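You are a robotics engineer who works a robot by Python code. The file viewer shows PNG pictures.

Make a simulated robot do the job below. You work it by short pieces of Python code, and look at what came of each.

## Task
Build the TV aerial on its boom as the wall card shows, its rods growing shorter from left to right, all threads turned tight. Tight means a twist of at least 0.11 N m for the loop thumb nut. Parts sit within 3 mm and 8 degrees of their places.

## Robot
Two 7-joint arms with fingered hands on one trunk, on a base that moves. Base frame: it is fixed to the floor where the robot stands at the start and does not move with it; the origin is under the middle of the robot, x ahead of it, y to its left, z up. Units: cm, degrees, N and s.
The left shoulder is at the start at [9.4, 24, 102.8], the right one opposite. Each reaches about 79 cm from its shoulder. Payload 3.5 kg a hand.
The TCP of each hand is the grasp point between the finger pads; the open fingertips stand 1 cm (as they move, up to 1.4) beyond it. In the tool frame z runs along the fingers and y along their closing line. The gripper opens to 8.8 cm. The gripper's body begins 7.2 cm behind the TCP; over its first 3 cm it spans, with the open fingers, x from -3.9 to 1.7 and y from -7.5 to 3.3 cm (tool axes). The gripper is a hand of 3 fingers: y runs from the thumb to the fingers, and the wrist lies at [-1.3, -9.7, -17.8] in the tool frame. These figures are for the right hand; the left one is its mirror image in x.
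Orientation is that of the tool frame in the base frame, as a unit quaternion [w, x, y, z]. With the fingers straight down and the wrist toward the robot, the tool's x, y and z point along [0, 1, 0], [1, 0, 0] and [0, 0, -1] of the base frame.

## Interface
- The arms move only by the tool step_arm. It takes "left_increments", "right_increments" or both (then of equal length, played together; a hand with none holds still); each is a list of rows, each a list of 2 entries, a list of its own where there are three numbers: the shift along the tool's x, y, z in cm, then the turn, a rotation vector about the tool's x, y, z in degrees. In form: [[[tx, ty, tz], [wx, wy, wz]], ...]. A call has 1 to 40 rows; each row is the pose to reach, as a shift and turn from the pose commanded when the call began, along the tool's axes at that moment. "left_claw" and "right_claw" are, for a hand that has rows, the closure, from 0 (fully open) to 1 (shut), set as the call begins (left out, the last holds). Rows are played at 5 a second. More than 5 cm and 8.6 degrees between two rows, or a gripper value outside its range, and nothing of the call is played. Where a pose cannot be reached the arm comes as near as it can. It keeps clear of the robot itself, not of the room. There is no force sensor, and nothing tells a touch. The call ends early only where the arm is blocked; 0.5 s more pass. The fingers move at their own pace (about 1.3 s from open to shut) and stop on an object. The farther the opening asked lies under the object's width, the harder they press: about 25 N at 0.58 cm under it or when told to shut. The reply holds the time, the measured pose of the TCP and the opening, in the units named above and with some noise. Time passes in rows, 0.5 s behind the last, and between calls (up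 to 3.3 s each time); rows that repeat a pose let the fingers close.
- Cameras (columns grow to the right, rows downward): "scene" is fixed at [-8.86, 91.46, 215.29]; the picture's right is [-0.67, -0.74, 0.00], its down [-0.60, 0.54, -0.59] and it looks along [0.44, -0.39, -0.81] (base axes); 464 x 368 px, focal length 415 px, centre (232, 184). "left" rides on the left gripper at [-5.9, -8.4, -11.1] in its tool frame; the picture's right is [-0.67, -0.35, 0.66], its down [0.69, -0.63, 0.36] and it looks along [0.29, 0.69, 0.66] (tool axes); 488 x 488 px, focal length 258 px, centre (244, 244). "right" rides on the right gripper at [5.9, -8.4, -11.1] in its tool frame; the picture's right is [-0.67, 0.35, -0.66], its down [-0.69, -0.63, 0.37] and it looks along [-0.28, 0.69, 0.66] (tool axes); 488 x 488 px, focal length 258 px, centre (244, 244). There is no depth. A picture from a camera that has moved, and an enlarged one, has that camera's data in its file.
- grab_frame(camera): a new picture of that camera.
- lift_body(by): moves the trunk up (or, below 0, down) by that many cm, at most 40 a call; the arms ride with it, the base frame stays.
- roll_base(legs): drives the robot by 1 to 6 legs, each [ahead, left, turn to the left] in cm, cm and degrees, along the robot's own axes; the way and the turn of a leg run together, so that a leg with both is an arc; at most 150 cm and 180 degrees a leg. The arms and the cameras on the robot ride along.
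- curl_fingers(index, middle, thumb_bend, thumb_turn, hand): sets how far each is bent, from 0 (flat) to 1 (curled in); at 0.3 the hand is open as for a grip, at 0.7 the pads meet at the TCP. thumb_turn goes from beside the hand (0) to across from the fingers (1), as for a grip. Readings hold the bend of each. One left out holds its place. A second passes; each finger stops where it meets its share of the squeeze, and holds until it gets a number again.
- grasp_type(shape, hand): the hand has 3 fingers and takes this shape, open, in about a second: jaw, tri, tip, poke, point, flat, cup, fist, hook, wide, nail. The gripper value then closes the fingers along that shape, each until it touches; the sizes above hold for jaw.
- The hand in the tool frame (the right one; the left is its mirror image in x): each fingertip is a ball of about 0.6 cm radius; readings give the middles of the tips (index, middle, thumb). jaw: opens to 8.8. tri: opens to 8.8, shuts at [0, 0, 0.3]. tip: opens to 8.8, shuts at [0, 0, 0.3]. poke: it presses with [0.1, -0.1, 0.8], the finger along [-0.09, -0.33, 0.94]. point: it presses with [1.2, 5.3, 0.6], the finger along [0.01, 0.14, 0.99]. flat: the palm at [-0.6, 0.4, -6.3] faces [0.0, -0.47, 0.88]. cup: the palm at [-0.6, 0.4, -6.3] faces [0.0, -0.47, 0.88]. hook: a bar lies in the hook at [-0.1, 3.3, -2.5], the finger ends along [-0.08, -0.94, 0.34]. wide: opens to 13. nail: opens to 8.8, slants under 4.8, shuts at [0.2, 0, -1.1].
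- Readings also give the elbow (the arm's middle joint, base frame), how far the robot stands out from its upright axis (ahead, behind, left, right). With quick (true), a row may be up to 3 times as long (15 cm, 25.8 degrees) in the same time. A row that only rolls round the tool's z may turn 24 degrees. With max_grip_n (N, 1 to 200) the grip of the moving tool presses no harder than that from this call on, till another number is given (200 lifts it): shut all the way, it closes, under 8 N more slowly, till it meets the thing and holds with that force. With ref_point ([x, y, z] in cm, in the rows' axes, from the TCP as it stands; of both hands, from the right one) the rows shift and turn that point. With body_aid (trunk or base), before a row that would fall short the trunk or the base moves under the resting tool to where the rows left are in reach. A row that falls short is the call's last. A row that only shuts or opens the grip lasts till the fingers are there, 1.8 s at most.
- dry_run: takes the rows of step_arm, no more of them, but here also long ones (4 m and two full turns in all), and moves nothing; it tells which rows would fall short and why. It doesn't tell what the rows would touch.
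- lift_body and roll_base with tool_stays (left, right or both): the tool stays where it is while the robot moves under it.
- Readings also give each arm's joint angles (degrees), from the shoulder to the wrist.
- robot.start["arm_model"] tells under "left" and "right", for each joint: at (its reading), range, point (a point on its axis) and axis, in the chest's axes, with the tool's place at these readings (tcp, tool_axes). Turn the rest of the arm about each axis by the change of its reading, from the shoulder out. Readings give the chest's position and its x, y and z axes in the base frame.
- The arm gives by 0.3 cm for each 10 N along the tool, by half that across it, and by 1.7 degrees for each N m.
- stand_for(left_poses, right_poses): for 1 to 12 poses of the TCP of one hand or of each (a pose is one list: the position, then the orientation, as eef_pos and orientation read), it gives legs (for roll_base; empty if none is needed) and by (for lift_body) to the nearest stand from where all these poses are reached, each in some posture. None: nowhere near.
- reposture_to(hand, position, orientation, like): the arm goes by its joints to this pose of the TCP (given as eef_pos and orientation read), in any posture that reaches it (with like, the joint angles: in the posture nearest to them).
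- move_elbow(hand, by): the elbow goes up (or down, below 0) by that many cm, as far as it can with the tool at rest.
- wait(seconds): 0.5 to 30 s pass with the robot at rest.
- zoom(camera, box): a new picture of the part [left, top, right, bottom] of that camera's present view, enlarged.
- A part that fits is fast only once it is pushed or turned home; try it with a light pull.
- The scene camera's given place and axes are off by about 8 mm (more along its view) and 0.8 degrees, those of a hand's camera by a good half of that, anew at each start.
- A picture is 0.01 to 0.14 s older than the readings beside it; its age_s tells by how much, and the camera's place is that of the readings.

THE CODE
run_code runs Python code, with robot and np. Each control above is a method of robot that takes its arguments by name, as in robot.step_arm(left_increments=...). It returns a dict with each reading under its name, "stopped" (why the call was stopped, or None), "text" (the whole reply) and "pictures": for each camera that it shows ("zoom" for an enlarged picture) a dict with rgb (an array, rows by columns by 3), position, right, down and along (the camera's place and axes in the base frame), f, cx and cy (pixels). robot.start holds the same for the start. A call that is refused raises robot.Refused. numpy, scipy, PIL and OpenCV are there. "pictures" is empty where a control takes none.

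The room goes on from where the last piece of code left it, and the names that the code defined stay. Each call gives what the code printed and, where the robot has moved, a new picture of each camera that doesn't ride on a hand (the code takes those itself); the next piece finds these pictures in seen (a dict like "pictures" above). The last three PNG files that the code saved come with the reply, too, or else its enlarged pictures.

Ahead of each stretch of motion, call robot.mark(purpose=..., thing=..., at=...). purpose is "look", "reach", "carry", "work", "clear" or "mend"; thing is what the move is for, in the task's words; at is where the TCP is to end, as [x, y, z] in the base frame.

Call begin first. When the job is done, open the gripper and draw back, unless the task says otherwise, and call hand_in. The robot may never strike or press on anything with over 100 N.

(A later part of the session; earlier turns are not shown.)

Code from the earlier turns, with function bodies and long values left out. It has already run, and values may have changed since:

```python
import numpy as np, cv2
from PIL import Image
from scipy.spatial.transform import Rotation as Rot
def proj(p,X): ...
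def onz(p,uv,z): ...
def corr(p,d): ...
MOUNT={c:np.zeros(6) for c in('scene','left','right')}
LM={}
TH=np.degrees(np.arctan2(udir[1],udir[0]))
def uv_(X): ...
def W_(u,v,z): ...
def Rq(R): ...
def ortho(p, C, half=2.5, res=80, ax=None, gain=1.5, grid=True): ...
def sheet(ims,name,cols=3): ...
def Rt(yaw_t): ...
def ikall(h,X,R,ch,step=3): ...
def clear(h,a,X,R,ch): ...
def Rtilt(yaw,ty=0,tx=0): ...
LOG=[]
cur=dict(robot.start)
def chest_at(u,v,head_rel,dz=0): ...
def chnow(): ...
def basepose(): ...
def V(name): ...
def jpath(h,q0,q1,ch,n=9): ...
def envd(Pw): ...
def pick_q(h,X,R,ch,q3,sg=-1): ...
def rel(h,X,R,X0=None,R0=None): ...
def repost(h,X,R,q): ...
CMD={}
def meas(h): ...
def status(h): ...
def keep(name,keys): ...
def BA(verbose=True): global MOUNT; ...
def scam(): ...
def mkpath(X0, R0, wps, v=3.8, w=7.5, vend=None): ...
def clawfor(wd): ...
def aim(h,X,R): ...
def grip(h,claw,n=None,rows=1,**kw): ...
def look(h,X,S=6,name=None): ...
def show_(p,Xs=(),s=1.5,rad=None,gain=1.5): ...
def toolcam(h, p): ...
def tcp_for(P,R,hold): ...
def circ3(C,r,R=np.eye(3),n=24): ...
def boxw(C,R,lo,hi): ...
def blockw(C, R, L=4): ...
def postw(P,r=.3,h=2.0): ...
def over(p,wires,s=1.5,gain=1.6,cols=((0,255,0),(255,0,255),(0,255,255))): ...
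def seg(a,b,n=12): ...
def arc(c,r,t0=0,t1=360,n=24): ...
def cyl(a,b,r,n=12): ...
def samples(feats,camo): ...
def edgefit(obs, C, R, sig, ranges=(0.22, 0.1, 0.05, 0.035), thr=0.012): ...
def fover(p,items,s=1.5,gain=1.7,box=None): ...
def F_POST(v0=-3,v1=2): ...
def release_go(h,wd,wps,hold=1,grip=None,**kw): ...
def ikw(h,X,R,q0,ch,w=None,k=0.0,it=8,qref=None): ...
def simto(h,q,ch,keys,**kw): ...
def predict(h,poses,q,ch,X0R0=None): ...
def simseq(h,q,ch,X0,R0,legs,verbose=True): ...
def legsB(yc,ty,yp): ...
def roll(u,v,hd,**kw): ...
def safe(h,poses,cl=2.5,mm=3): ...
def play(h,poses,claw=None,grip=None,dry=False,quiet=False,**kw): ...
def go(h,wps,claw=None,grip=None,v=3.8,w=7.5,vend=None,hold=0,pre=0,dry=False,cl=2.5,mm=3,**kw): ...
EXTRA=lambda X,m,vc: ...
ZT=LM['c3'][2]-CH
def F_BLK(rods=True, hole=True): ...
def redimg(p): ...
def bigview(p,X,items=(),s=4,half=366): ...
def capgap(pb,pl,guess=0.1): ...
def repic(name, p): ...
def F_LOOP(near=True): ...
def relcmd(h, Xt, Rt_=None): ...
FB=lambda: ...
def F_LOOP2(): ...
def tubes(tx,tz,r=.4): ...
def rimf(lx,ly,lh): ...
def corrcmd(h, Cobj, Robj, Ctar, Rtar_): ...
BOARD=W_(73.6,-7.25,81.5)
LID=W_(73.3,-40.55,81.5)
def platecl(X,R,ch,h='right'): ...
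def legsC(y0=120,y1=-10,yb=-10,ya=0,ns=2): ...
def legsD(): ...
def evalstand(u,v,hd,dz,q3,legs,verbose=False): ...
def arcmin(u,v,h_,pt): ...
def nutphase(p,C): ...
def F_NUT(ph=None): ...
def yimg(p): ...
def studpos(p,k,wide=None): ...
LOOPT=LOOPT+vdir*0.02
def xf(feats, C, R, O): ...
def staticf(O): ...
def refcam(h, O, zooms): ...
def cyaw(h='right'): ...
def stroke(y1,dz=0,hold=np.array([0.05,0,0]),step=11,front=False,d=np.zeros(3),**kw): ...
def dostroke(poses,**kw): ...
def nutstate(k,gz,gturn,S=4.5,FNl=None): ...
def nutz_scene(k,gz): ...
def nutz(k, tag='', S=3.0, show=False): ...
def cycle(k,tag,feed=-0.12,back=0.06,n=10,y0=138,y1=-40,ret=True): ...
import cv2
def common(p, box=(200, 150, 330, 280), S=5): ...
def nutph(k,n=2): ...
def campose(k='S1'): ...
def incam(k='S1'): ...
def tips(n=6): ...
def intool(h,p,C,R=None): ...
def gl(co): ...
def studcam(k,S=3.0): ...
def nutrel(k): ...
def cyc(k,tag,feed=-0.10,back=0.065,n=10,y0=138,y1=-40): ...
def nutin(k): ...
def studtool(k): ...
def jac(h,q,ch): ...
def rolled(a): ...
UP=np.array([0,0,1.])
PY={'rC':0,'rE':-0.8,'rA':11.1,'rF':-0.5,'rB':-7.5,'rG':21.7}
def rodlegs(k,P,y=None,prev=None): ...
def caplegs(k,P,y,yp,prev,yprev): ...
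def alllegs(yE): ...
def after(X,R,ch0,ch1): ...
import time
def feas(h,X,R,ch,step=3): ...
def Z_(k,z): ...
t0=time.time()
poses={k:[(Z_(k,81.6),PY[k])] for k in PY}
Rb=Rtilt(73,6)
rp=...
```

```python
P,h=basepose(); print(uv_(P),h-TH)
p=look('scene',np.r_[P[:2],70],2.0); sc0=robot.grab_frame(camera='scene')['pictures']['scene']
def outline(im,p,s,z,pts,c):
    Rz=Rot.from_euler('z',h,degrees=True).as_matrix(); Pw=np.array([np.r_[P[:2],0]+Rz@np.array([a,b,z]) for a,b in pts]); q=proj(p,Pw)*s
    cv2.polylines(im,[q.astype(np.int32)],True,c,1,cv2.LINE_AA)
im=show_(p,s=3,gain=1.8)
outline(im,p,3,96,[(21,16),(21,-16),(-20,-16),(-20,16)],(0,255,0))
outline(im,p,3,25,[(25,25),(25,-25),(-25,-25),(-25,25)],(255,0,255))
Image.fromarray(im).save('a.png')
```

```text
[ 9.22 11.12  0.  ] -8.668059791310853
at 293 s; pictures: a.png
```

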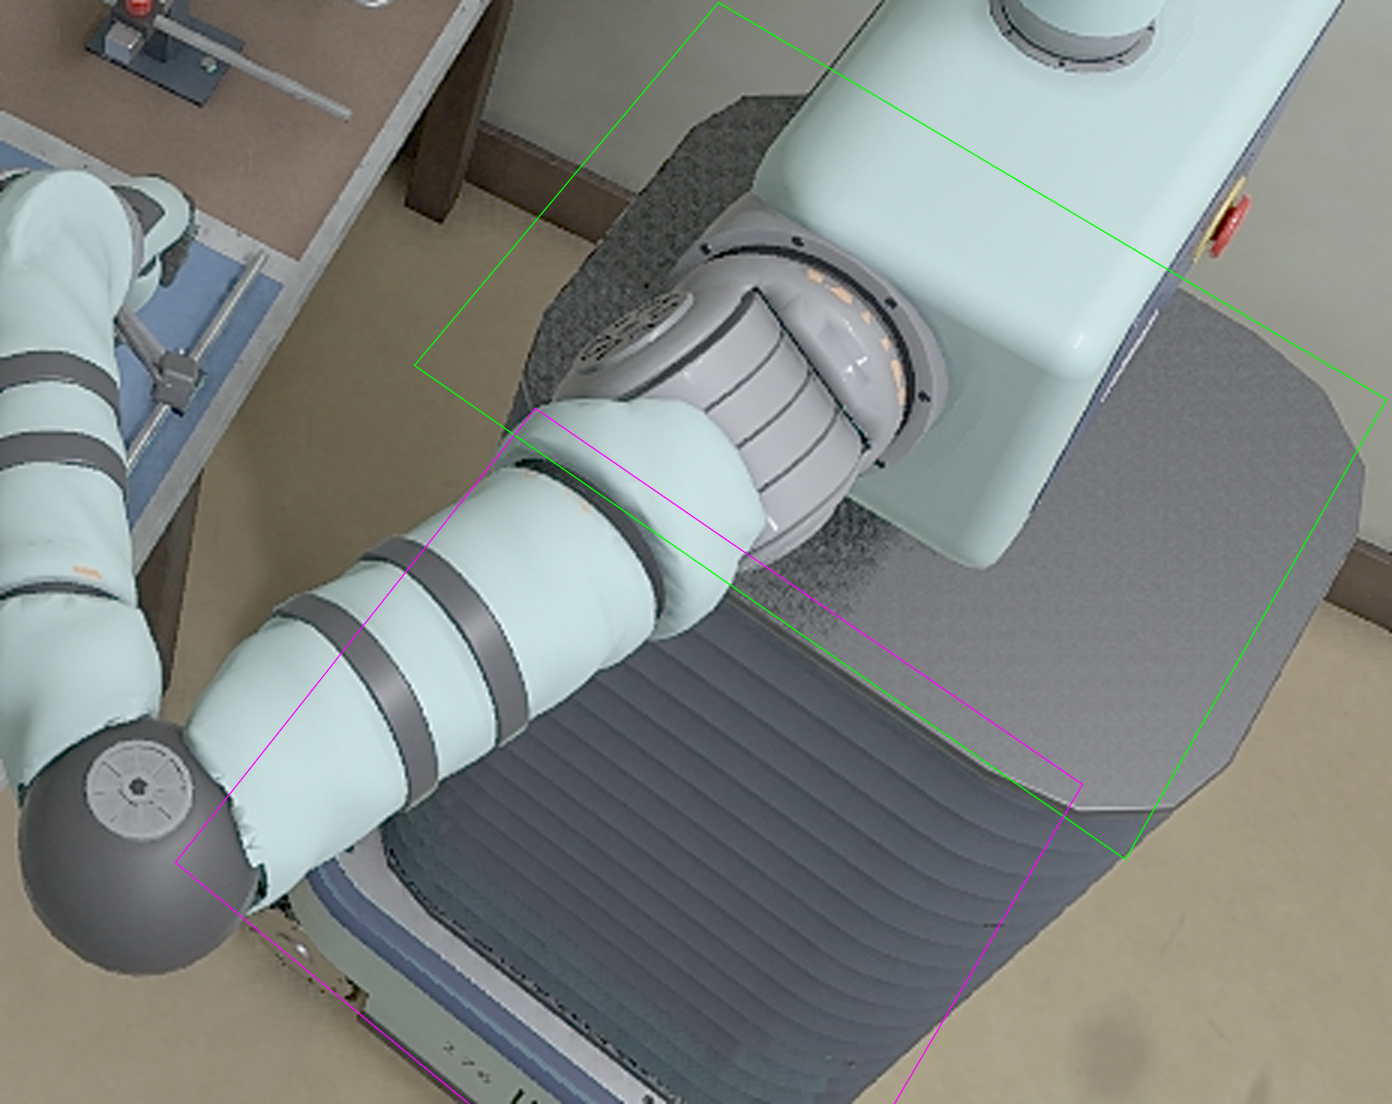

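```python
Rz=Rot.from_euler('z',h,degrees=True).as_matrix()
pts=[(800,95),(745,97),(700,125),(545,310),(525,375),(735,598),(1000,778),(1075,808),(1175,805),(1230,765),(1360,510),(1365,465),(1320,385),(1185,285)]
for z in(94,96,98): print(z,[((onz(p,np.array(q)/3,z)-np.r_[P[:2],0])@Rz)[:2].round(1).tolist() for q in pts])
p0=V('S'); im=show_(p0,s=3,gain=1.8)
for z,c in((79,(0,255,0)),):
    Pw=np.array([[a,b,z] for a,b in[(21,16),(21,-16),(-20,-16),(-20,16)]]); cv2.polylines(im,[(proj(p0,Pw)*3).astype(np.int32)],True,c,1,cv2.LINE_AA)
Image.fromarray(im[200:1104,700:1392]).save('a.png')
print([ (l['time_s'],l['stands out']) for l in LOG[::25]])
```

```text
94 [[14.2, -14.7], [16.6, -12.5], [17.6, -9.1], [17.8, 7.3], [16.4, 11.5], [1.1, 15.4], [-13.8, 15.2], [-17.3, 14.2], [-21.0, 10.9], [-22.2, 7.2], [-21.7, -10.3], [-20.9, -13.0], [-17.1, -16.1], [-8.8, -17.3]]
96 [[13.9, -13.2], [16.3, -11.0], [17.3, -7.6], [17.5, 8.5], [16.1, 12.6], [1.0, 16.5], [-13.6, 16.3], [-17.1, 15.3], [-20.7, 12.0], [-21.9, 8.4], [-21.4, -8.8], [-20.6, -11.5], [-16.9, -14.5], [-8.7, -15.7]]
98 [[13.6, -11.6], [16.0, -9.5], [16.9, -6.1], [17.1, 9.7], [15.8, 13.7], [0.9, 17.5], [-13.4, 17.3], [-16.8, 16.3], [-20.4, 13.1], [-21.6, 9.6], [-21.1, -7.3], [-20.3, -10.0], [-16.7, -12.9], [-8.6, -14.1]]
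[(2.5, [46.8, 23.0, 58.9, 38.2]), (51.7, [39.8, 26.5, 60.2, 53.2]), (99.9, [53.9, 25.6, 60.3, 35.1]), (185.3, [53.2, 25.6, 60.2, 41.2]), (274.8, [66.3, 25.7, 60.3, 34.1])]
at 293 s; pictures: a.png
```

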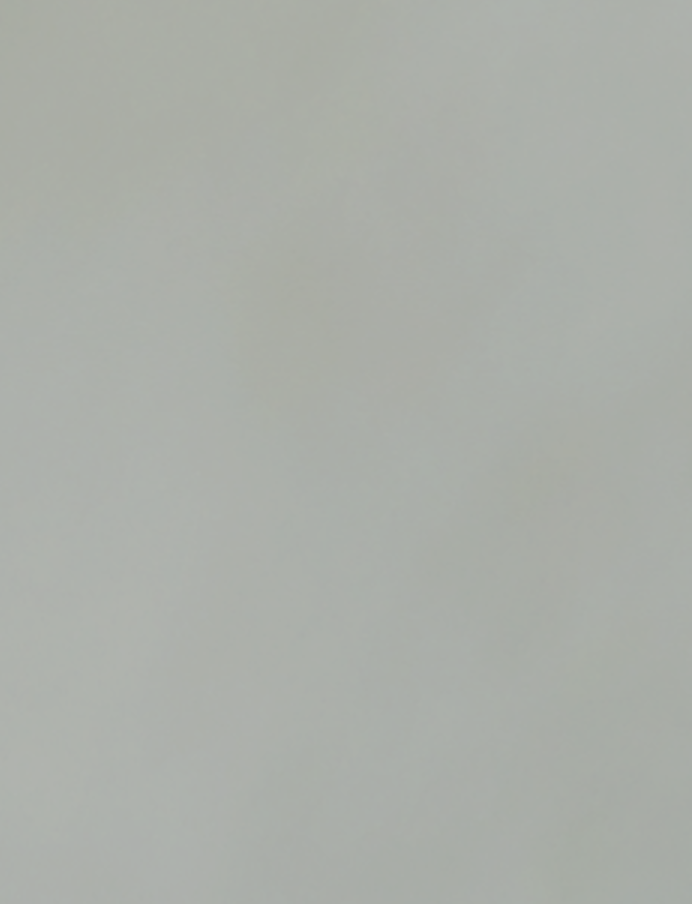

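```python
p0=corr(robot.start['pictures']['scene'],MOUNT['scene']); im=show_(p0,s=4,gain=1.8)
PL=[(13.9,-14.5),(16.4,-12),(17.6,-8),(17.6,8),(16.4,12),(13.9,14.5),(1,16),(-13.7,16),(-17,15),(-21,11.5),(-22,8),(-22,-8),(-21,-11.5),(-17,-15),(-8,-16)]
for z,c in((79,(0,255,0)),):
    Pw=np.array([[a,b,z] for a,b in PL]); cv2.polylines(im,[(proj(p0,Pw)*4).astype(np.int32)],True,c,1,cv2.LINE_AA)
Image.fromarray(im[300:1472,900:1856]).save('a.png')
```

```text
at 293 s; pictures: a.png
```

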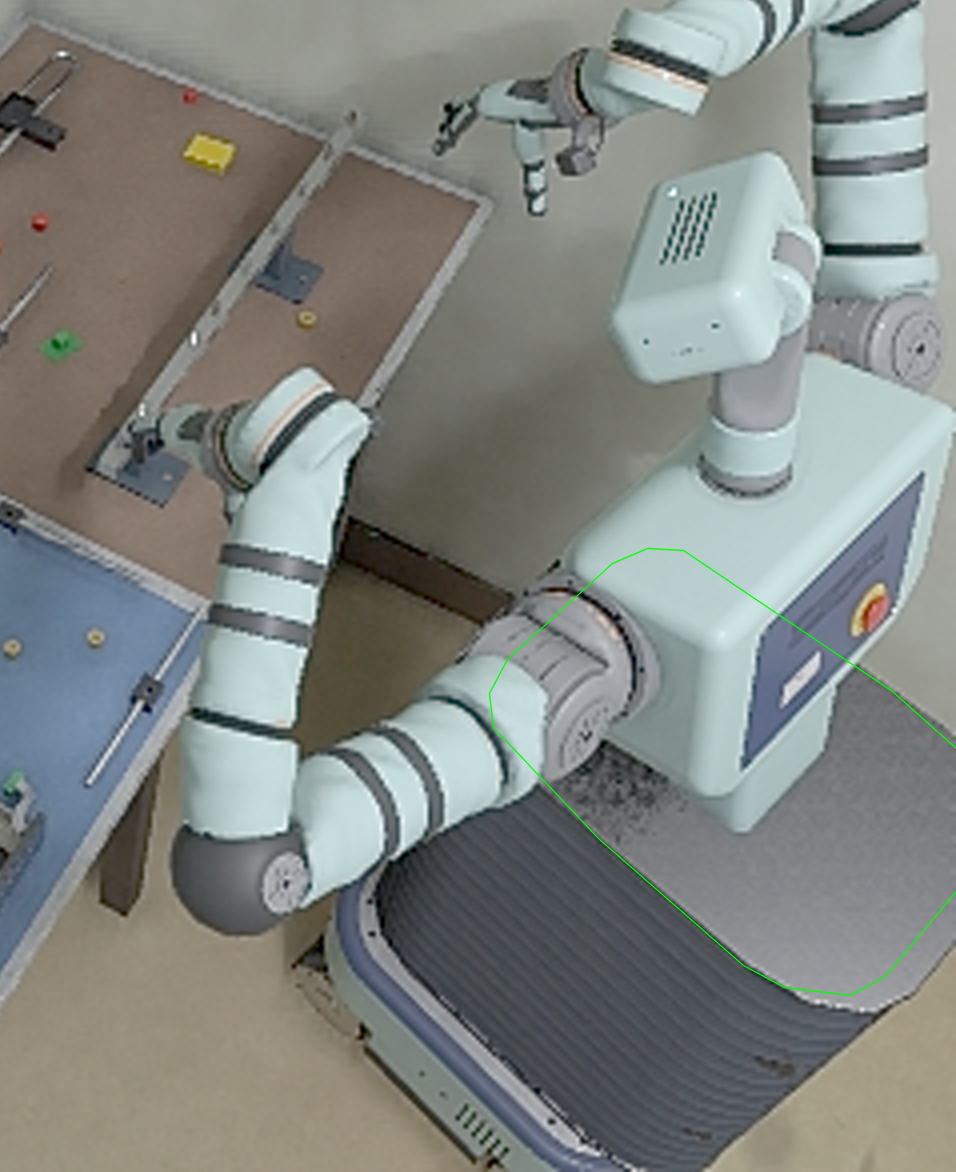

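```python
for nm,q,z in[('blue leg foot a',(100,903),0),('blue leg foot b',(124,916),0),('blue leg foot c',(138,900),0),('brown leg',(340,560),0)]:
    print(nm,uv_(onz(p0,(np.array(q)+[900,300])/4,z)))
for z in(8,15,22):
    print(z,[onz(p0,(np.array(q)+[900,300])/4,z)[:2].round(1).tolist() for q in[(295,962),(325,930),(335,890),(350,1030),(365,1045),(480,1165)]])
ps=look('scene',W_(45,5,5),3.0); im=show_(ps,s=2.5,gain=2.2)
for u in range(30,70,5):
    for v in range(-30,45,5):
        q=proj(ps,W_(u,v,0))*2.5; cv2.circle(im,(int(q[0]),int(q[1])),2,(0,255,255),-1)
        if u%10==0 and v%10==0: cv2.putText(im,f'{u},{v}',(int(q[0])+3,int(q[1])),0,.4,(255,255,0),1)
Image.fromarray(im).save('a.png')
```

```text
blue leg foot a [52.37 15.09  0.  ]
blue leg foot b [48.75 14.96  0.  ]
blue leg foot c [48.23 12.07  0.  ]
brown leg [ 48.05 -51.12   0.  ]
8 [[21.7, 18.9], [22.0, 13.0], [24.7, 8.1], [11.4, 20.0], [8.9, 20.0], [-9.3, 20.2]]
15 [[20.6, 21.3], [20.9, 15.6], [23.6, 10.9], [10.7, 22.4], [8.3, 22.4], [-9.3, 22.6]]
22 [[19.6, 23.8], [19.9, 18.3], [22.4, 13.7], [10.0, 24.8], [7.7, 24.8], [-9.3, 25.0]]
at 293 s; pictures: a.png
```

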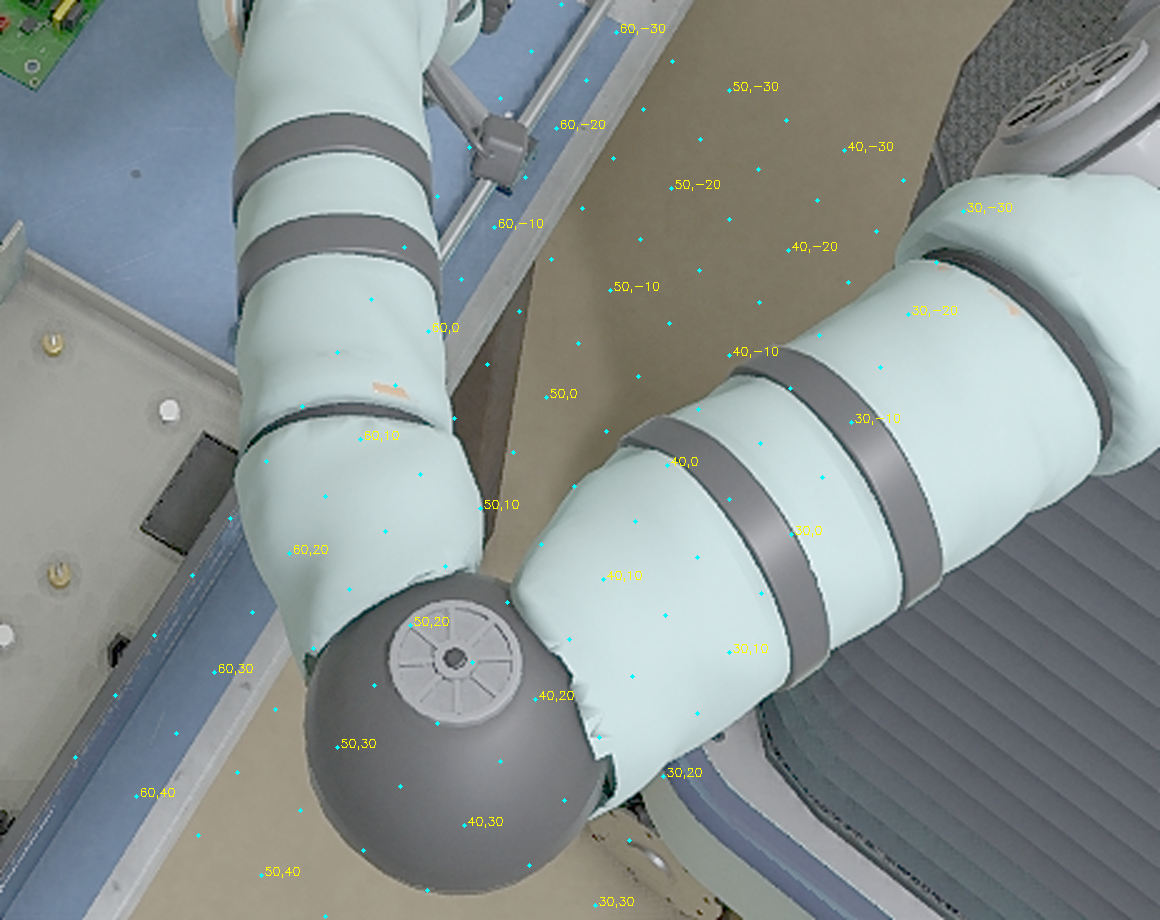

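```python
def trunk_sim(h,q,X,R,u,v,hd,dz0,dz1):
    for dz in np.linspace(dz0,dz1,8)[1:]: q=ikw(h,X,R,q,chest_at(u,v,hd,dz),it=4)
    return q
def plan(u,v,hd,dz,verbose=True,CY={'c4':0,'c5':0,'c6':-30,'c7':-30,'c1':-60,'c2':-60}):
    c0=chest_at(9.22,11.12,-8.67,16); c1=chest_at(u,v,hd,16); c2=chest_at(u,v,hd,dz)
    S=Z_('rE',81.6); C1=W_(51,15,97)
    q,X,R,o0=simseq('left',np.array(cur['left_joint angles']),chnow(),*CMD['left'],[('rE',[(S+UP*9,Rt(-10),4),(S,Rt(-.8),0)]),('carry',[(S+UP*14,Rt(-5),4),(C1,Rt(-35),0)])],verbose)
    X,R=after(X,R,c0,c1); q=trunk_sim('left',q,X,R,u,v,hd,16,dz)
    if verbose: print('left after',uv_(X),np.round(q))
    T=Z_('P2',90); L=[('P2',[(T+UP*6,Rt(-90),2),(T,Rt(-90),0)])]; prev=T
    for k,P in(('rF','P4'),('rG','P6'),('rB','P5'),('rA','P3'),('rC','P1')):
        l,prev=rodlegs(k,P,None,prev); L+=l
    yp=-90
    for k,P in(('c4','P1'),('c5','P2'),('c6','P3'),('c7','P4'),('c1','P5'),('c2','P6')):
        l,prev=caplegs(k,P,CY[k],-75,prev,yp); L+=l; yp=-75
    q,X,R,o=simseq('left',q,c2,X,R,L,verbose)
    qr,X,R,o1=simseq('right',np.array(cur['right_joint angles']),chnow(),*CMD['right'],[('up',[(CMD['right'][0]+UP*5,Rt(68),3),(W_(61,-7,100),Rt(60),0)])],verbose)
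    X,R=after(X,R,c0,c1); qr=trunk_sim('right',qr,X,R,u,v,hd,16,dz)
    if verbose: print('right after',uv_(X),np.round(qr))
    Rx=Rtilt(0,6)
    qr,X,R,o2=simseq('right',qr,c2,X,R,[('board',[(BOARD+14*UP,Rb,4),(BOARD,Rb,0)]),('box',[(BOARD+13*UP,Rb,4),(LOOPT+6*UP,Rx,2),(LOOPT+UP,Rx,0)]),
     ('lid',[(LOOPT+6*UP,Rx,3),(LID+14*UP,Rt(-96),4),(LID,Rt(-96),0)]),('box',[(LID+13*UP,Rt(-96),4),(LOOPT+6*UP,Rt(-90),2),(LOOPT+2*UP,Rt(-90),0)])],verbose)
    return ['m%.0f cl%.1f err%.1f dq%.0f'%(a[:,7].min(),a[:,11].min(),a[:,12].max(),a[:,13].max()) for a in(o0,o,o1,o2)]
print(plan(17.6,-3,-21,7))
```

```text
rE       n14 q [19, 49, -56, 131, 34, -103, 111] m0 cl12.5 err0.8 dq16 |q6|min 48 el [ 29.  53. 100.]
carry    n 9 q [41, 43, -40, 131, 72, -108, 78] m0 cl12.2 err1.2 dq11 |q6|min 106 el [ 39.  48. 104.]
left after [59.24 -8.13 97.  ] [  63.   51.  -35.  140.   98. -122.   99.]
P2       n 9 q [54, 25, -32, 114, 90, -108, 34] m6 cl-2.8 err0.0 dq9 |q6|min 108 el [58. 15. 92.]
rF       n24 q [-1, 29, 64, 104, 80, -108, 11] m2 cl-1.4 err0.0 dq10 |q6|min 108 el [35. 34. 86.]
P4       n28 q [69, 9, -39, 87, 80, -96, 28] m1 cl-1.6 err0.0 dq11 |q6|min 96 el [57.  4. 96.]
rG       n33 q [0, 50, 71, 62, 67, -87, -1] m0 cl-0.4 err0.4 dq12 |q6|min 87 el [39. 41. 94.]
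P6       n36 q [91, -11, -39, 37, 76, -74, 6] m0 cl2.4 err0.9 dq17 |q6|min 74 el [ 52.  -8. 105.]
rB       n21 q [50, 44, -29, 85, 55, -89, 72] m13 cl3.2 err0.0 dq13 |q6|min 76 el [59. 25. 96.]
P5       n20 q [78, 1, -41, 68, 76, -87, 21] m24 cl1.8 err0.0 dq8 |q6|min 87 el [ 56.  -2. 100.]
rA       n21 q [70, 33, -36, 46, 48, -80, 77] m24 cl2.2 err0.0 dq8 |q6|min 80 el [ 62.  14. 101.]
P3       n20 q [62, 18, -37, 102, 85, -102, 32] m40 cl-3.7 err0.0 dq10 |q6|min 84 el [58.  9. 94.]
rC       n19 q [51, 44, -40, 100, 58, -106, 103] m31 cl-2.5 err0.0 dq7 |q6|min 104 el [59. 24. 96.]
P1       n19 q [47, 33, -26, 124, 96, -110, 34] m19 cl-0.1 err0.0 dq7 |q6|min 110 el [57. 20. 92.]
c4       n18 q [3, 50, 9, 124, 60, -97, 70] m7 cl1.3 err0.0 dq9 |q6|min 97 el [41. 39. 91.]
P1       n17 q [50, 35, -29, 129, 90, -112, 54] m5 cl1.1 err0.0 dq8 |q6|min 101 el [58. 21. 93.]
c5       n24 q [9, 44, 59, 76, 74, -96, -1] m4 cl1.4 err0.0 dq9 |q6|min 96 el [42. 38. 91.]
P2       n26 q [57, 26, -35, 119, 84, -111, 55] m5 cl-1.7 err0.0 dq9 |q6|min 100 el [59. 15. 94.]
c6       n25 q [61, 66, 23, 2, 77, -81, -52] m0 cl-0.2 err3.9 dq25 |q6|min 81 el [ 59.  32. 108.]
P3       n27 q [58, 10, -31, 106, 76, -117, 50] m0 cl-5.5 err3.6 dq26 |q6|min 81 el [55.  7. 92.]
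c7       n27 q [64, 66, 30, 2, 66, -81, -49] m0 cl-4.8 err7.4 dq23 |q6|min 81 el [ 60.  32. 109.]
P4       n29 q [61, -6, -25, 91, 62, -116, 40] m0 cl-5.5 err7.6 dq25 |q6|min 80 el [51. -0. 92.]
c1       n15 q [63, 15, -3, 53, 59, -83, -4] m16 cl-4.7 err0.0 dq7 |q6|min 83 el [59.  9. 95.]
P5       n16 q [70, -12, -24, 73, 55, -103, 34] m11 cl-2.2 err0.0 dq6 |q6|min 87 el [51. -4. 96.]
c2       n15 q [67, 10, -8, 50, 55, -79, 1] m11 cl-1.9 err0.0 dq6 |q6|min 79 el [58.  5. 96.]
P6       n16 q [85, -18, -22, 46, 50, -85, 25] m5 cl-1.4 err0.0 dq6 |q6|min 83 el [ 50.  -9. 103.]
up       n 4 q [72, 51, -61, 88, 114, -66, -5] m49 cl13.3 err0.0 dq6 |q6|min 65 el [ 34. -33. 117.]
right after [ 64.32 -31.76 100.  ] [ 86.  60. -58.  97. 121. -75.   7.]
board    n12 q [90, -3, -60, 24, 124, -76, -38] m20 cl-6.1 err0.0 dq12 |q6|min 75 el [ 47. -26. 104.]
box      n15 q [114, 18, -91, 109, 80, -82, 132] m23 cl5.7 err0.0 dq17 |q6|min 60 el [ 47. -33. 119.]
lid      n19 q [101, 18, -113, 41, 117, -98, 152] m16 cl7.4 err0.0 dq10 |q6|min 83 el [ 47. -35. 110.]
box      n16 q [148, -16, -121, 62, 164, -104, 172] m0 cl5.3 err3.1 dq7 |q6|min 99 el [ 41. -11. 124.]
['m0 cl12.2 err1.2 dq16', 'm0 cl-5.5 err7.6 dq26', 'm49 cl13.3 err0.0 dq6', 'm0 cl-6.1 err3.1 dq17']
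at 293 s; pictures: none, as the robot has not moved
```

```python
S=Z_('rE',81.6); c0=chnow()
for X in(S,S+UP*3,S+UP*12):
    a=ikall('left',X,Rt(-.8),c0,2); a=a[(a[:,5]<0)]; a=a[np.argsort(a[:,2])]; print(uv_(X))
    for r_ in a[::max(1,len(a)//9)]: print('     ',np.round(r_[:8]).astype(int).tolist(),uv_(r_[8:11]).round(0))
for st_ in[(17.8,8,-5,16),(17.8,6,-10,16),(17.8,5,-10,12),(17.8,3,-12,12)]:
    ch=chest_at(*st_); print(st_,'left P2',feas('left',Z_('P2',90),Rt(-90),ch),feas('left',Z_('P2',96),Rt(-90),ch),'right',[int(feas('right',*rp[k],ch)) for k in rp])
```

```text
[45.68 24.18 81.6 ]
      [86, 45, -131, 130, 40, -90, 170, 2] [ 47.  42. 120.]
      [76, 52, -119, 131, 40, -94, 160, 12] [ 45.  46. 117.]
      [66, 55, -108, 131, 40, -96, 151, 13] [ 43.  49. 114.]
      [56, 57, -97, 131, 39, -98, 143, 13] [ 41.  51. 111.]
      [46, 57, -86, 131, 38, -100, 135, 13] [ 38.  53. 108.]
      [36, 56, -75, 131, 37, -101, 127, 13] [ 35.  54. 106.]
      [26, 53, -63, 131, 35, -102, 118, 13] [ 32.  54. 102.]
      [16, 47, -52, 131, 33, -103, 107, 13] [27. 53. 99.]
      [6, 38, -40, 130, 29, -102, 93, 14] [22. 51. 96.]
      [-4, 22, -28, 130, 22, -100, 73, 14] [16. 45. 92.]
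      [-14, -6, -13, 129, 11, -90, 38, 15] [ 9. 32. 91.]
[45.68 24.18 84.6 ]
      [92, 47, -132, 135, 43, -90, 171, 1] [ 47.  42. 123.]
      [80, 54, -119, 136, 44, -95, 159, 8] [ 45.  47. 119.]
      [68, 58, -105, 136, 45, -99, 150, 8] [ 43.  50. 116.]
      [56, 60, -92, 136, 44, -102, 142, 8] [ 40.  52. 112.]
      [44, 59, -79, 136, 44, -105, 133, 8] [ 37.  54. 109.]
      [32, 56, -66, 136, 43, -107, 124, 8] [ 34.  54. 105.]
      [20, 50, -52, 135, 40, -109, 112, 9] [ 29.  53. 101.]
      [8, 38, -39, 135, 35, -110, 96, 9] [23. 51. 96.]
      [-4, 18, -24, 134, 25, -107, 70, 10] [16. 43. 91.]
[45.68 24.18 93.6 ]
(17.8, 8, -5, 16) left P2 20.280612414170317 24.84048699116666 right [31, 48, 20, 29, 28, -1, 41, 22, 31]
(17.8, 6, -10, 16) left P2 32.72638776452467 36.67363295979324 right [-1, 44, 26, 29, 31, -1, 47, -1, 29]
(17.8, 5, -10, 12) left P2 39.69143899979679 42.98755202234116 right [26, 44, 20, 20, 23, -1, 40, 27, 24]
(17.8, 3, -12, 12) left P2 46.261997054976334 49.55564156366819 right [27, 45, 24, 14, 16, -1, 40, 26, 23]
at 293 s; pictures: none, as the robot has not moved
```

```python
q1=pick_q('left',S+UP*3.5,Rt(-.8),c0,-100); print(np.round(q1)); jpath('left',cur['left_joint angles'],q1,c0)
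def plan2(sB,sA,q3E=-100,off=0,verbose=True,order=(('rF','P4'),('rG','P6'),('rB','P5'),('rA','P3'),('rC','P1')),corder=(('c4','P1'),('c5','P2'),('c6','P3'),('c7','P4'),('c1','P5'),('c2','P6')),q3A=None):
    c0=chest_at(9.22,11.12,-8.67,16); cB=chest_at(*sB); cA1=chest_at(*sA[:3],sB[3]); cA=chest_at(*sA)
    q=pick_q('left',S+UP*3.5,Rt(-.8),chnow(),q3E)
    q,X,R,o0=simseq('left',q,chnow(),S+UP*3.5,Rt(-.8),[('rE',[(S,Rt(-.8),0)]),('carry',[(S+UP*4,Rt(-2),2),(W_(51,20,92),Rt(-25),4),(W_(52,14,97),Rt(-45),0)])],verbose)
    X,R=after(X,R,c0,cB)
    T=Z_('P2',90); q,X,R,o1=simseq('left',q,cB,X,R,[('P2',[(T+UP*6,Rt(-90),2),(T,Rt(-90),0)]),('wait',[(T+UP*7,Rt(-90),3),(W_(66,32,100),Rt(-20),0)])],verbose)
    X,R=after(X,R,cB,cA1); q=trunk_sim('left',q,X,R,*sA[:3],sB[3],sA[3])
    if verbose: print('left after',uv_(X),np.round(q))
    if q3A is not None: q=pick_q('left',X,R,cA,q3A)
    L=[]; prev=None
    for k,P in order:
        l,prev=rodlegs(k,P,None,prev); L+=l
    yp=-90; Sh=uv_(cA[0]+cA[1]@np.array([3.67,23.5,2]))
    az=lambda k:np.degrees(np.arctan2(uv_(LM[k])[1]-Sh[1],uv_(LM[k])[0]-Sh[0]))
    for k,P in corder:
        l,prev=caplegs(k,P,az(k)+off,az(P)+off,prev,yp); L+=l; yp=az(P)+off
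    q,X,R,o=simseq('left',q,cA,X,R,L,verbose)
    return ['m%.0f cl%.1f err%.1f dq%.0f'%(a[:,7].min(),a[:,11].min(),a[:,12].max(),a[:,13].max()) for a in(o0,o1,o)]
print(plan2((17.8,7,-7,16),(17.6,-2,-21,5),off=-15))
```

```text
[  64.   60. -100.  137.   45. -101.  147.]
  0.00 tcp [ 46.  30. 100.] z [ 0.  0. -1.] elbow [ 29.  62. 122.] wrist [ 47.  40. 118.]
  0.12 tcp [44. 31. 97.] z [-0.2  0.1 -1. ] elbow [ 30.  61. 121.] wrist [ 46.  38. 115.]
  0.25 tcp [43. 31. 93.] z [-0.3  0.2 -0.9] elbow [ 32.  61. 119.] wrist [ 46.  36. 113.]
  0.38 tcp [42. 31. 91.] z [-0.3  0.3 -0.9] elbow [ 34.  60. 118.] wrist [ 45.  34. 111.]
  0.50 tcp [42. 30. 88.] z [-0.4  0.3 -0.9] elbow [ 36.  58. 117.] wrist [ 43.  32. 109.]
  0.62 tcp [43. 29. 87.] z [-0.4  0.3 -0.9] elbow [ 37.  57. 116.] wrist [ 42.  30. 107.]
  0.75 tcp [43. 28. 85.] z [-0.3  0.2 -0.9] elbow [ 39.  55. 115.] wrist [ 40.  28. 105.]
  0.88 tcp [45. 26. 85.] z [-0.2  0.1 -1. ] elbow [ 41.  53. 115.] wrist [ 38.  27. 104.]
  1.00 tcp [46. 24. 85.] z [ 0. -0. -1.] elbow [ 42.  51. 115.] wrist [ 36.  26. 103.]
rE       n 3 q [61, 57, -102, 131, 40, -97, 147] m9 cl12.7 err0.0 dq3 |q6|min 97 el [ 42.  51. 112.]
carry    n 9 q [92, 62, -98, 128, 60, -54, 85] m7 cl12.7 err0.0 dq10 |q6|min 54 el [ 45.  48. 127.]
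P2       n11 q [89, 3, -90, 59, 110, -42, -5] m19 cl15.6 err0.0 dq15 |q6|min 36 el [ 53.  17. 117.]
wait     n17 q [98, 93, -110, 125, 69, -41, 68] m18 cl15.8 err0.0 dq12 |q6|min 34 el [ 40.  55. 131.]
left after [ 70.42  10.6  100.  ] [ 120.  110. -100.  133.  102.  -63.   56.]
rF       n15 q [116, 145, -137, 106, 92, -30, 13] m0 cl16.2 err2.8 dq9 |q6|min 30 el [ 31.  46. 112.]
P4       n28 q [101, 27, -79, 88, 96, -57, 32] m0 cl11.6 err2.7 dq9 |q6|min 34 el [ 64.   6. 111.]
rG       n33 q [128, 135, -147, 63, 133, -32, -15] m0 cl13.1 err4.2 dq11 |q6|min 32 el [ 37.  46. 112.]
P6       n36 q [102, -6, -59, 37, 96, -66, 9] m0 cl9.1 err4.2 dq18 |q6|min 34 el [ 54.  -8. 107.]
rB       n21 q [75, 63, -70, 90, 68, -72, 90] m18 cl9.3 err0.0 dq14 |q6|min 68 el [ 63.  27. 106.]
P5       n20 q [95, 11, -64, 68, 92, -69, 25] m34 cl7.5 err0.0 dq8 |q6|min 69 el [ 60.  -0. 106.]
rA       n21 q [84, 44, -74, 52, 73, -72, 90] m35 cl5.3 err0.0 dq8 |q6|min 71 el [ 65.  17. 105.]
P3       n20 q [87, 35, -64, 103, 91, -71, 37] m39 cl6.7 err0.0 dq9 |q6|min 71 el [ 65.  12. 105.]
rC       n19 q [82, 59, -79, 103, 70, -89, 120] m30 cl8.0 err0.0 dq8 |q6|min 73 el [ 64.  25. 107.]
P1       n19 q [79, 60, -62, 126, 94, -67, 34] m18 cl9.3 err0.0 dq7 |q6|min 67 el [ 64.  25. 107.]
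c4       n17 q [55, 106, -73, 128, 49, -46, 96] m5 cl11.8 err0.0 dq11 |q6|min 46 el [ 50.  42. 116.]
P1       n16 q [81, 57, -62, 133, 83, -83, 76] m3 cl10.8 err0.0 dq11 |q6|min 47 el [ 64.  24. 107.]
c5       n24 q [54, 117, -96, 91, 75, -14, 70] m0 cl12.4 err1.8 dq10 |q6|min 14 el [ 45.  43. 119.]
P2       n26 q [81, 44, -59, 121, 84, -87, 69] m0 cl7.5 err0.6 dq12 |q6|min 16 el [ 65.  17. 104.]
c6       n25 q [47, 83, -49, 49, 105, -45, 20] m14 cl9.1 err0.0 dq11 |q6|min 45 el [ 55.  39. 106.]
P3       n27 q [85, 32, -60, 107, 84, -85, 61] m18 cl5.8 err0.0 dq10 |q6|min 47 el [ 64.  11. 104.]
c7       n27 q [66, 64, -39, 10, 103, -54, -6] m8 cl7.2 err0.3 dq16 |q6|min 54 el [ 62.  30. 104.]
P4       n29 q [170, 147, 127, 2, 125, -114, -172] m0 cl5.1 err131.4 dq90 |q6|min 13 el [39. 43. 99.]
c1       n15 q [170, 147, 125, 2, 89, -65, -172] m0 cl5.2 err121.5 dq47 |q6|min 65 el [39. 43. 99.]
P5       n16 q [170, 147, 147, 2, 95, -50, -172] m0 cl5.1 err127.9 dq18 |q6|min 49 el [ 40.  43. 100.]
c2       n15 q [170, 147, 147, 2, 89, -49, -172] m0 cl5.1 err127.7 dq1 |q6|min 49 el [ 40.  43. 100.]
P6       n16 q [170, 147, 147, 2, 95, -50, -172] m0 cl5.1 err134.2 dq1 |q6|min 49 el [ 40.  43. 100.]
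['m7 cl12.7 err0.0 dq10', 'm18 cl15.6 err0.0 dq15', 'm0 cl5.1 err134.2 dq90']
at 293 s; pictures: none, as the robot has not moved
```

```python
p1_=look('scene',W_(65,55,82),4.0); p2_=look('scene',W_(88,42,82),4.0)
def marks(p,names,s=2):
    im=show_(p,s=s,gain=1.7)
    for k in names:
        q=proj(p,LM[k])*s; cv2.putText(im,k,(int(q[0])+12,int(q[1])-8),0,.6,(255,0,255),1,cv2.LINE_AA)
    return im
sheet([marks(p1_,['rF','rG','c5','tab1','tab2']),marks(p2_,['c5','c6','c7','c4']),ortho(p1_,W_(65,55,ZT),18,25,gain=1.7),ortho(p1_,W_(65,55,85.65),18,25,gain=1.7)],'a.png',2)
```

```text
at 293 s; pictures: a.png
```

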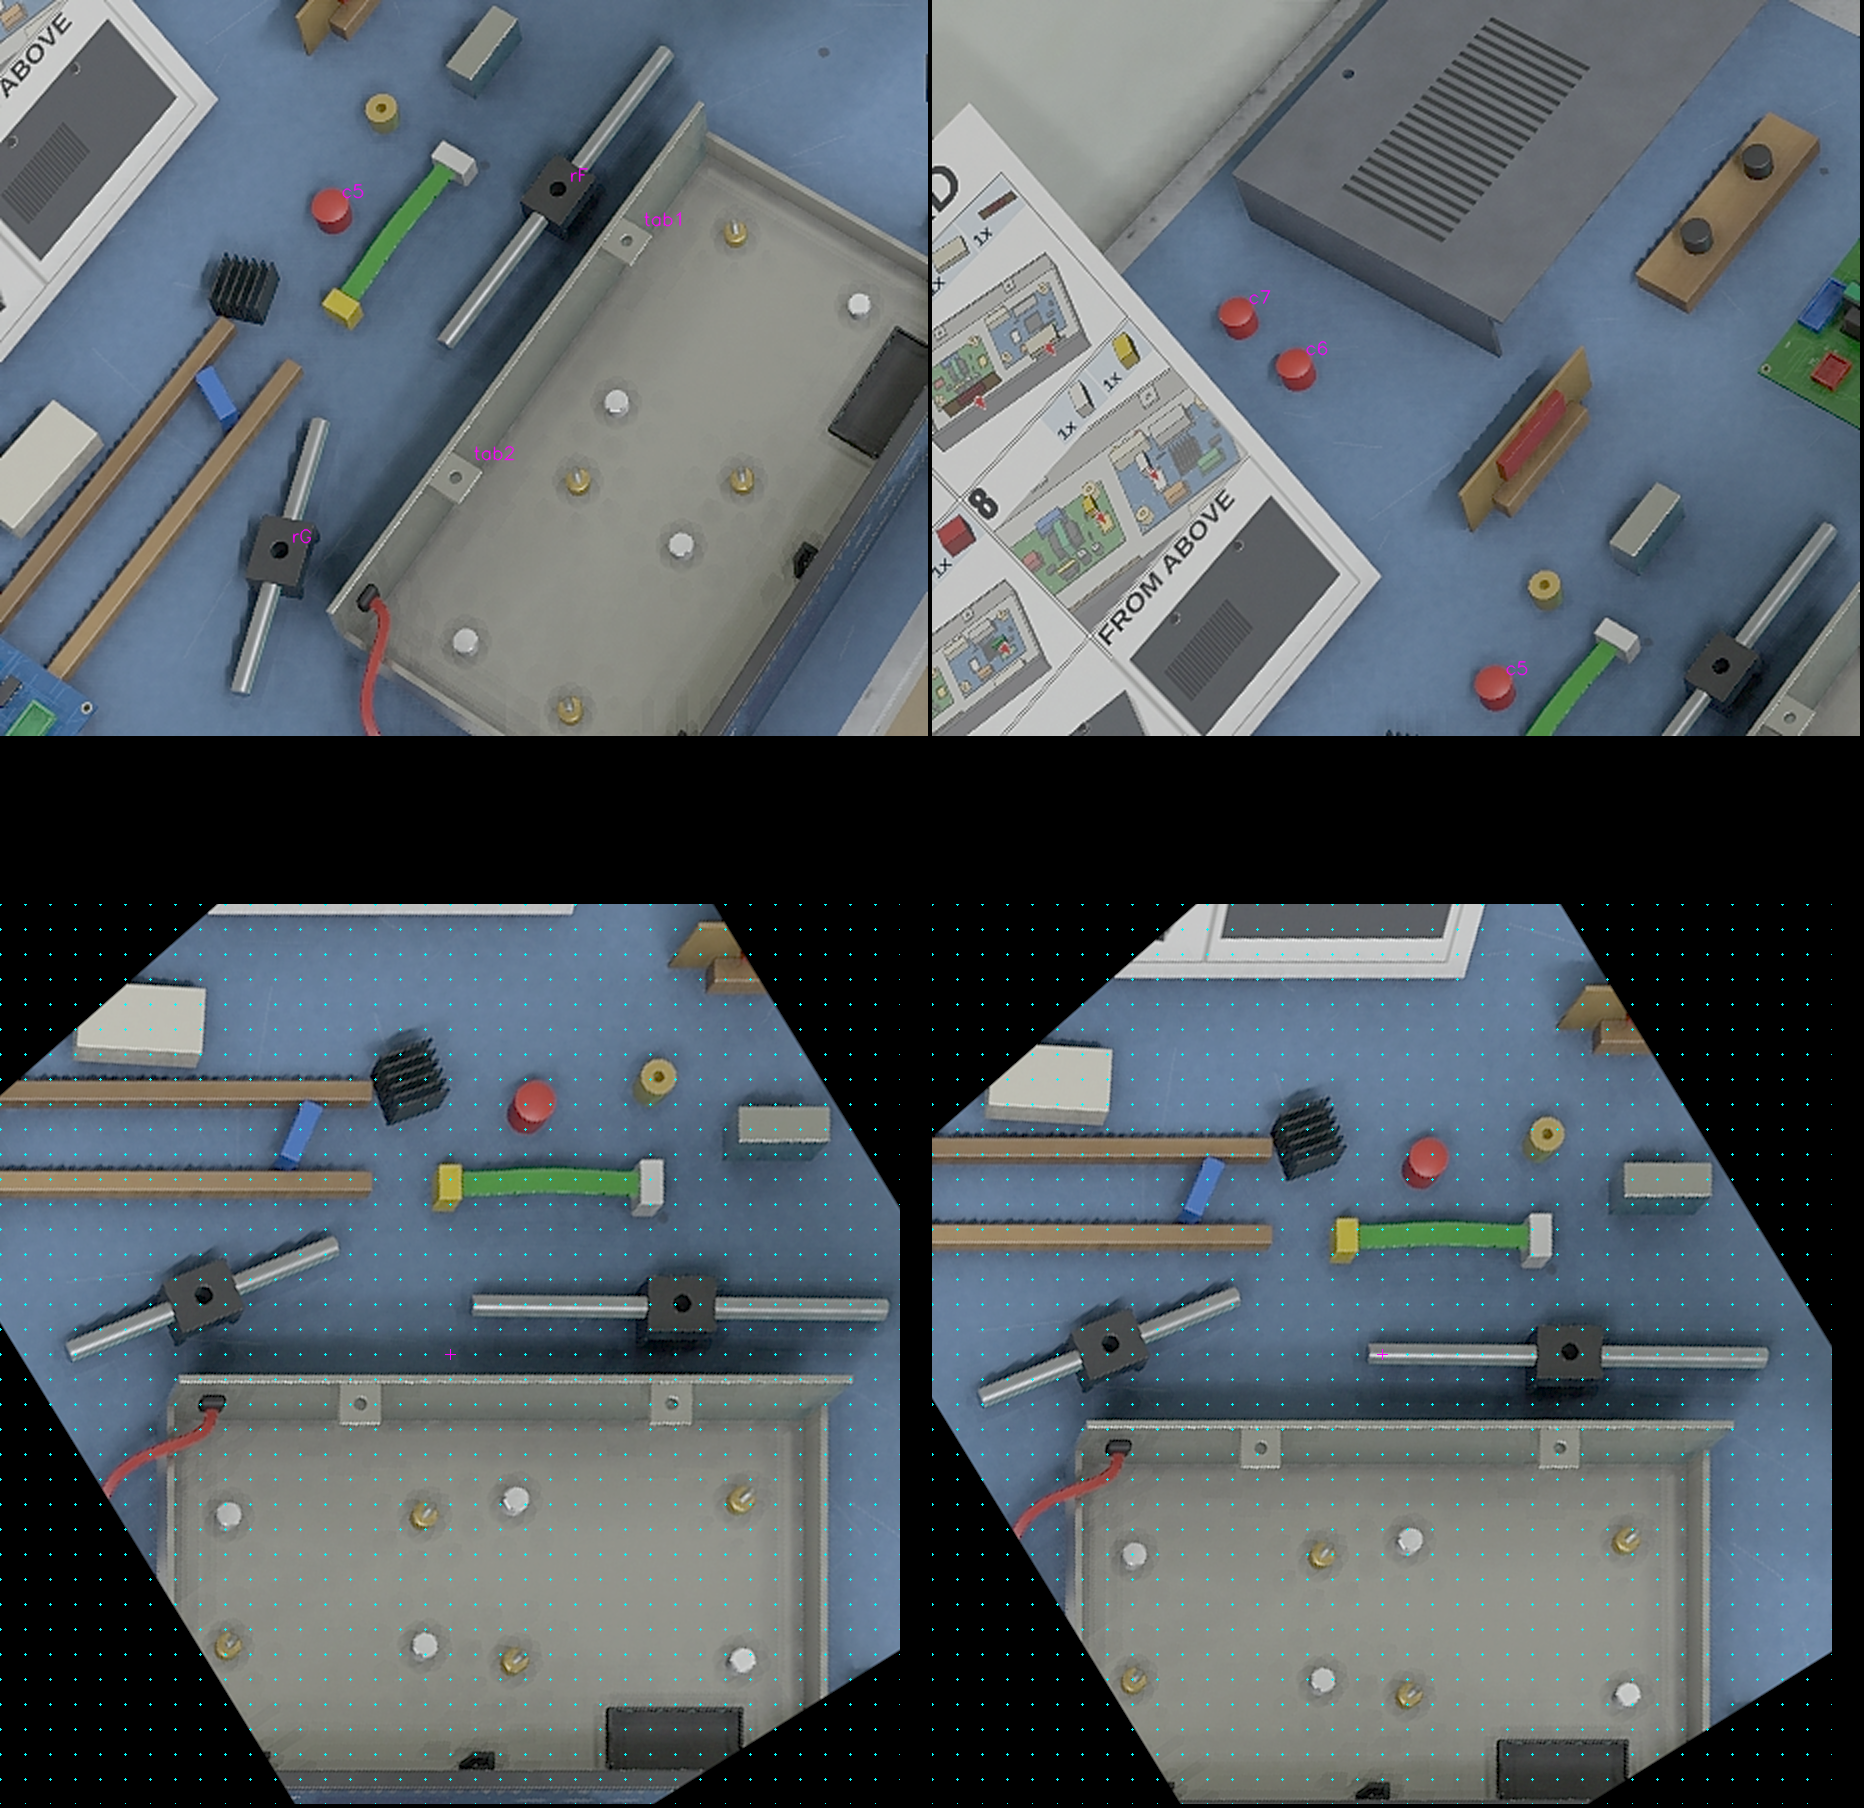

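```python
def trip(S_,ys,T_,yt,prev,yprev,zc=95.5):
    # way to the source and back to the boom, low where the table is free
    su=uv_(S_); far=su[1]>18 or su[0]>83
    def via(a,b,zz):
        a_,b_=uv_(a),uv_(b); t=1.0
        for t in np.linspace(0,1,41):
            m=a_+(b_-a_)*t
            if m[1]>16 or m[0]>82: break
        return W_(m[0],m[1],zz),t
    out=[]
    if prev is not None:
        w=[(np.r_[prev[:2],zc],Rt(yprev),3)]
        if far: V_,t=via(prev,S_,zc); w+=[(V_,Rt(yprev+(ys-yprev)*min(t*1.1,.9)),5),(S_+UP*9,Rt(ys),4)]
        else: w+=[(S_+UP*14,Rt(ys),4)]
    else: w=[(S_+UP*9,Rt(ys),4)]
    out.append(w+[(S_,Rt(ys),0)])
    if far: V_,t=via(T_,S_,zc); w=[(S_+UP*9,Rt(ys),4),(V_,Rt(yt+(ys-yt)*min(t*1.1,.9)),5)]
    else: w=[(S_+UP*14,Rt(ys),4)]
    out.append(w+[(np.r_[T_[:2],zc],Rt(yt),2),(T_,Rt(yt),0)]); return out
def planA(sA,q3,off=-15,verbose=False,order=(('rF','P4'),('rB','P5'),('rA','P3'),('rC','P1')),corder=(('c1','P5'),('c2','P6'),('c4','P4'),('c5','P3'),('c6','P2'),('c7','P1'))):
    cA=chest_at(*sA); prev=Z_('P6',90); yp=-90
    try: q=pick_q('left',prev,Rt(-90),cA,q3)
    except ValueError: return None
    X,R=prev,Rt(-90); L=[]
    for k,P in order:
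        a,b=trip(Z_(k,81.6),PY[k],Z_(P,90),-90,prev,yp); L+=[(k,a),(P,b)]; prev=Z_(P,90)
    Sh=uv_(cA[0]+cA[1]@np.array([3.67,23.5,2])); az=lambda k:np.degrees(np.arctan2(uv_(LM[k])[1]-Sh[1],uv_(LM[k])[0]-Sh[0]))
    for k,P in corder:
        ys={'c5':50,'c6':12,'c7':12}.get(k,az(k)+off)
        a,b=trip(Z_(k,81.45),ys,Z_(P,91.4),az(P)+off,prev,yp); L+=[(k,a),(P,b)]; prev=Z_(P,91.4); yp=az(P)+off
    q,X,R,o=simseq('left',q,cA,X,R,L,verbose)
    return 'm%.0f cl%.1f err%.1f dq%.0f q4min %.0f'%(o[:,7].min(),o[:,11].min(),o[:,12].max(),o[:,13].max(),o[:,3].min())
t0=time.time()
for sA in[(18,-2,-21,3),(18,-3,-19,2),(18,-1,-23,4),(18,-3,-23,3)]:
    for q3 in(-50,-60):
        print(sA,q3,planA(sA,q3),round(time.time()-t0))
```

```text
(18, -2, -21, 3) -50 m0 cl-0.8 err4.5 dq22 q4min 35 5
(18, -2, -21, 3) -60 m0 cl1.7 err5.1 dq17 q4min 36 11
(18, -3, -19, 2) -50 m0 cl-0.5 err3.5 dq17 q4min 32 17
(18, -3, -19, 2) -60 m0 cl1.6 err4.0 dq16 q4min 33 22
(18, -1, -23, 4) -50 m0 cl-0.7 err27.0 dq30 q4min 32 27
(18, -1, -23, 4) -60 m0 cl1.3 err6.0 dq17 q4min 38 32
(18, -3, -23, 3) -50 m0 cl-2.2 err5.4 dq29 q4min 33 37
(18, -3, -23, 3) -60 m0 cl-1.3 err5.9 dq23 q4min 33 42
at 293 s; pictures: none, as the robot has not moved
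```

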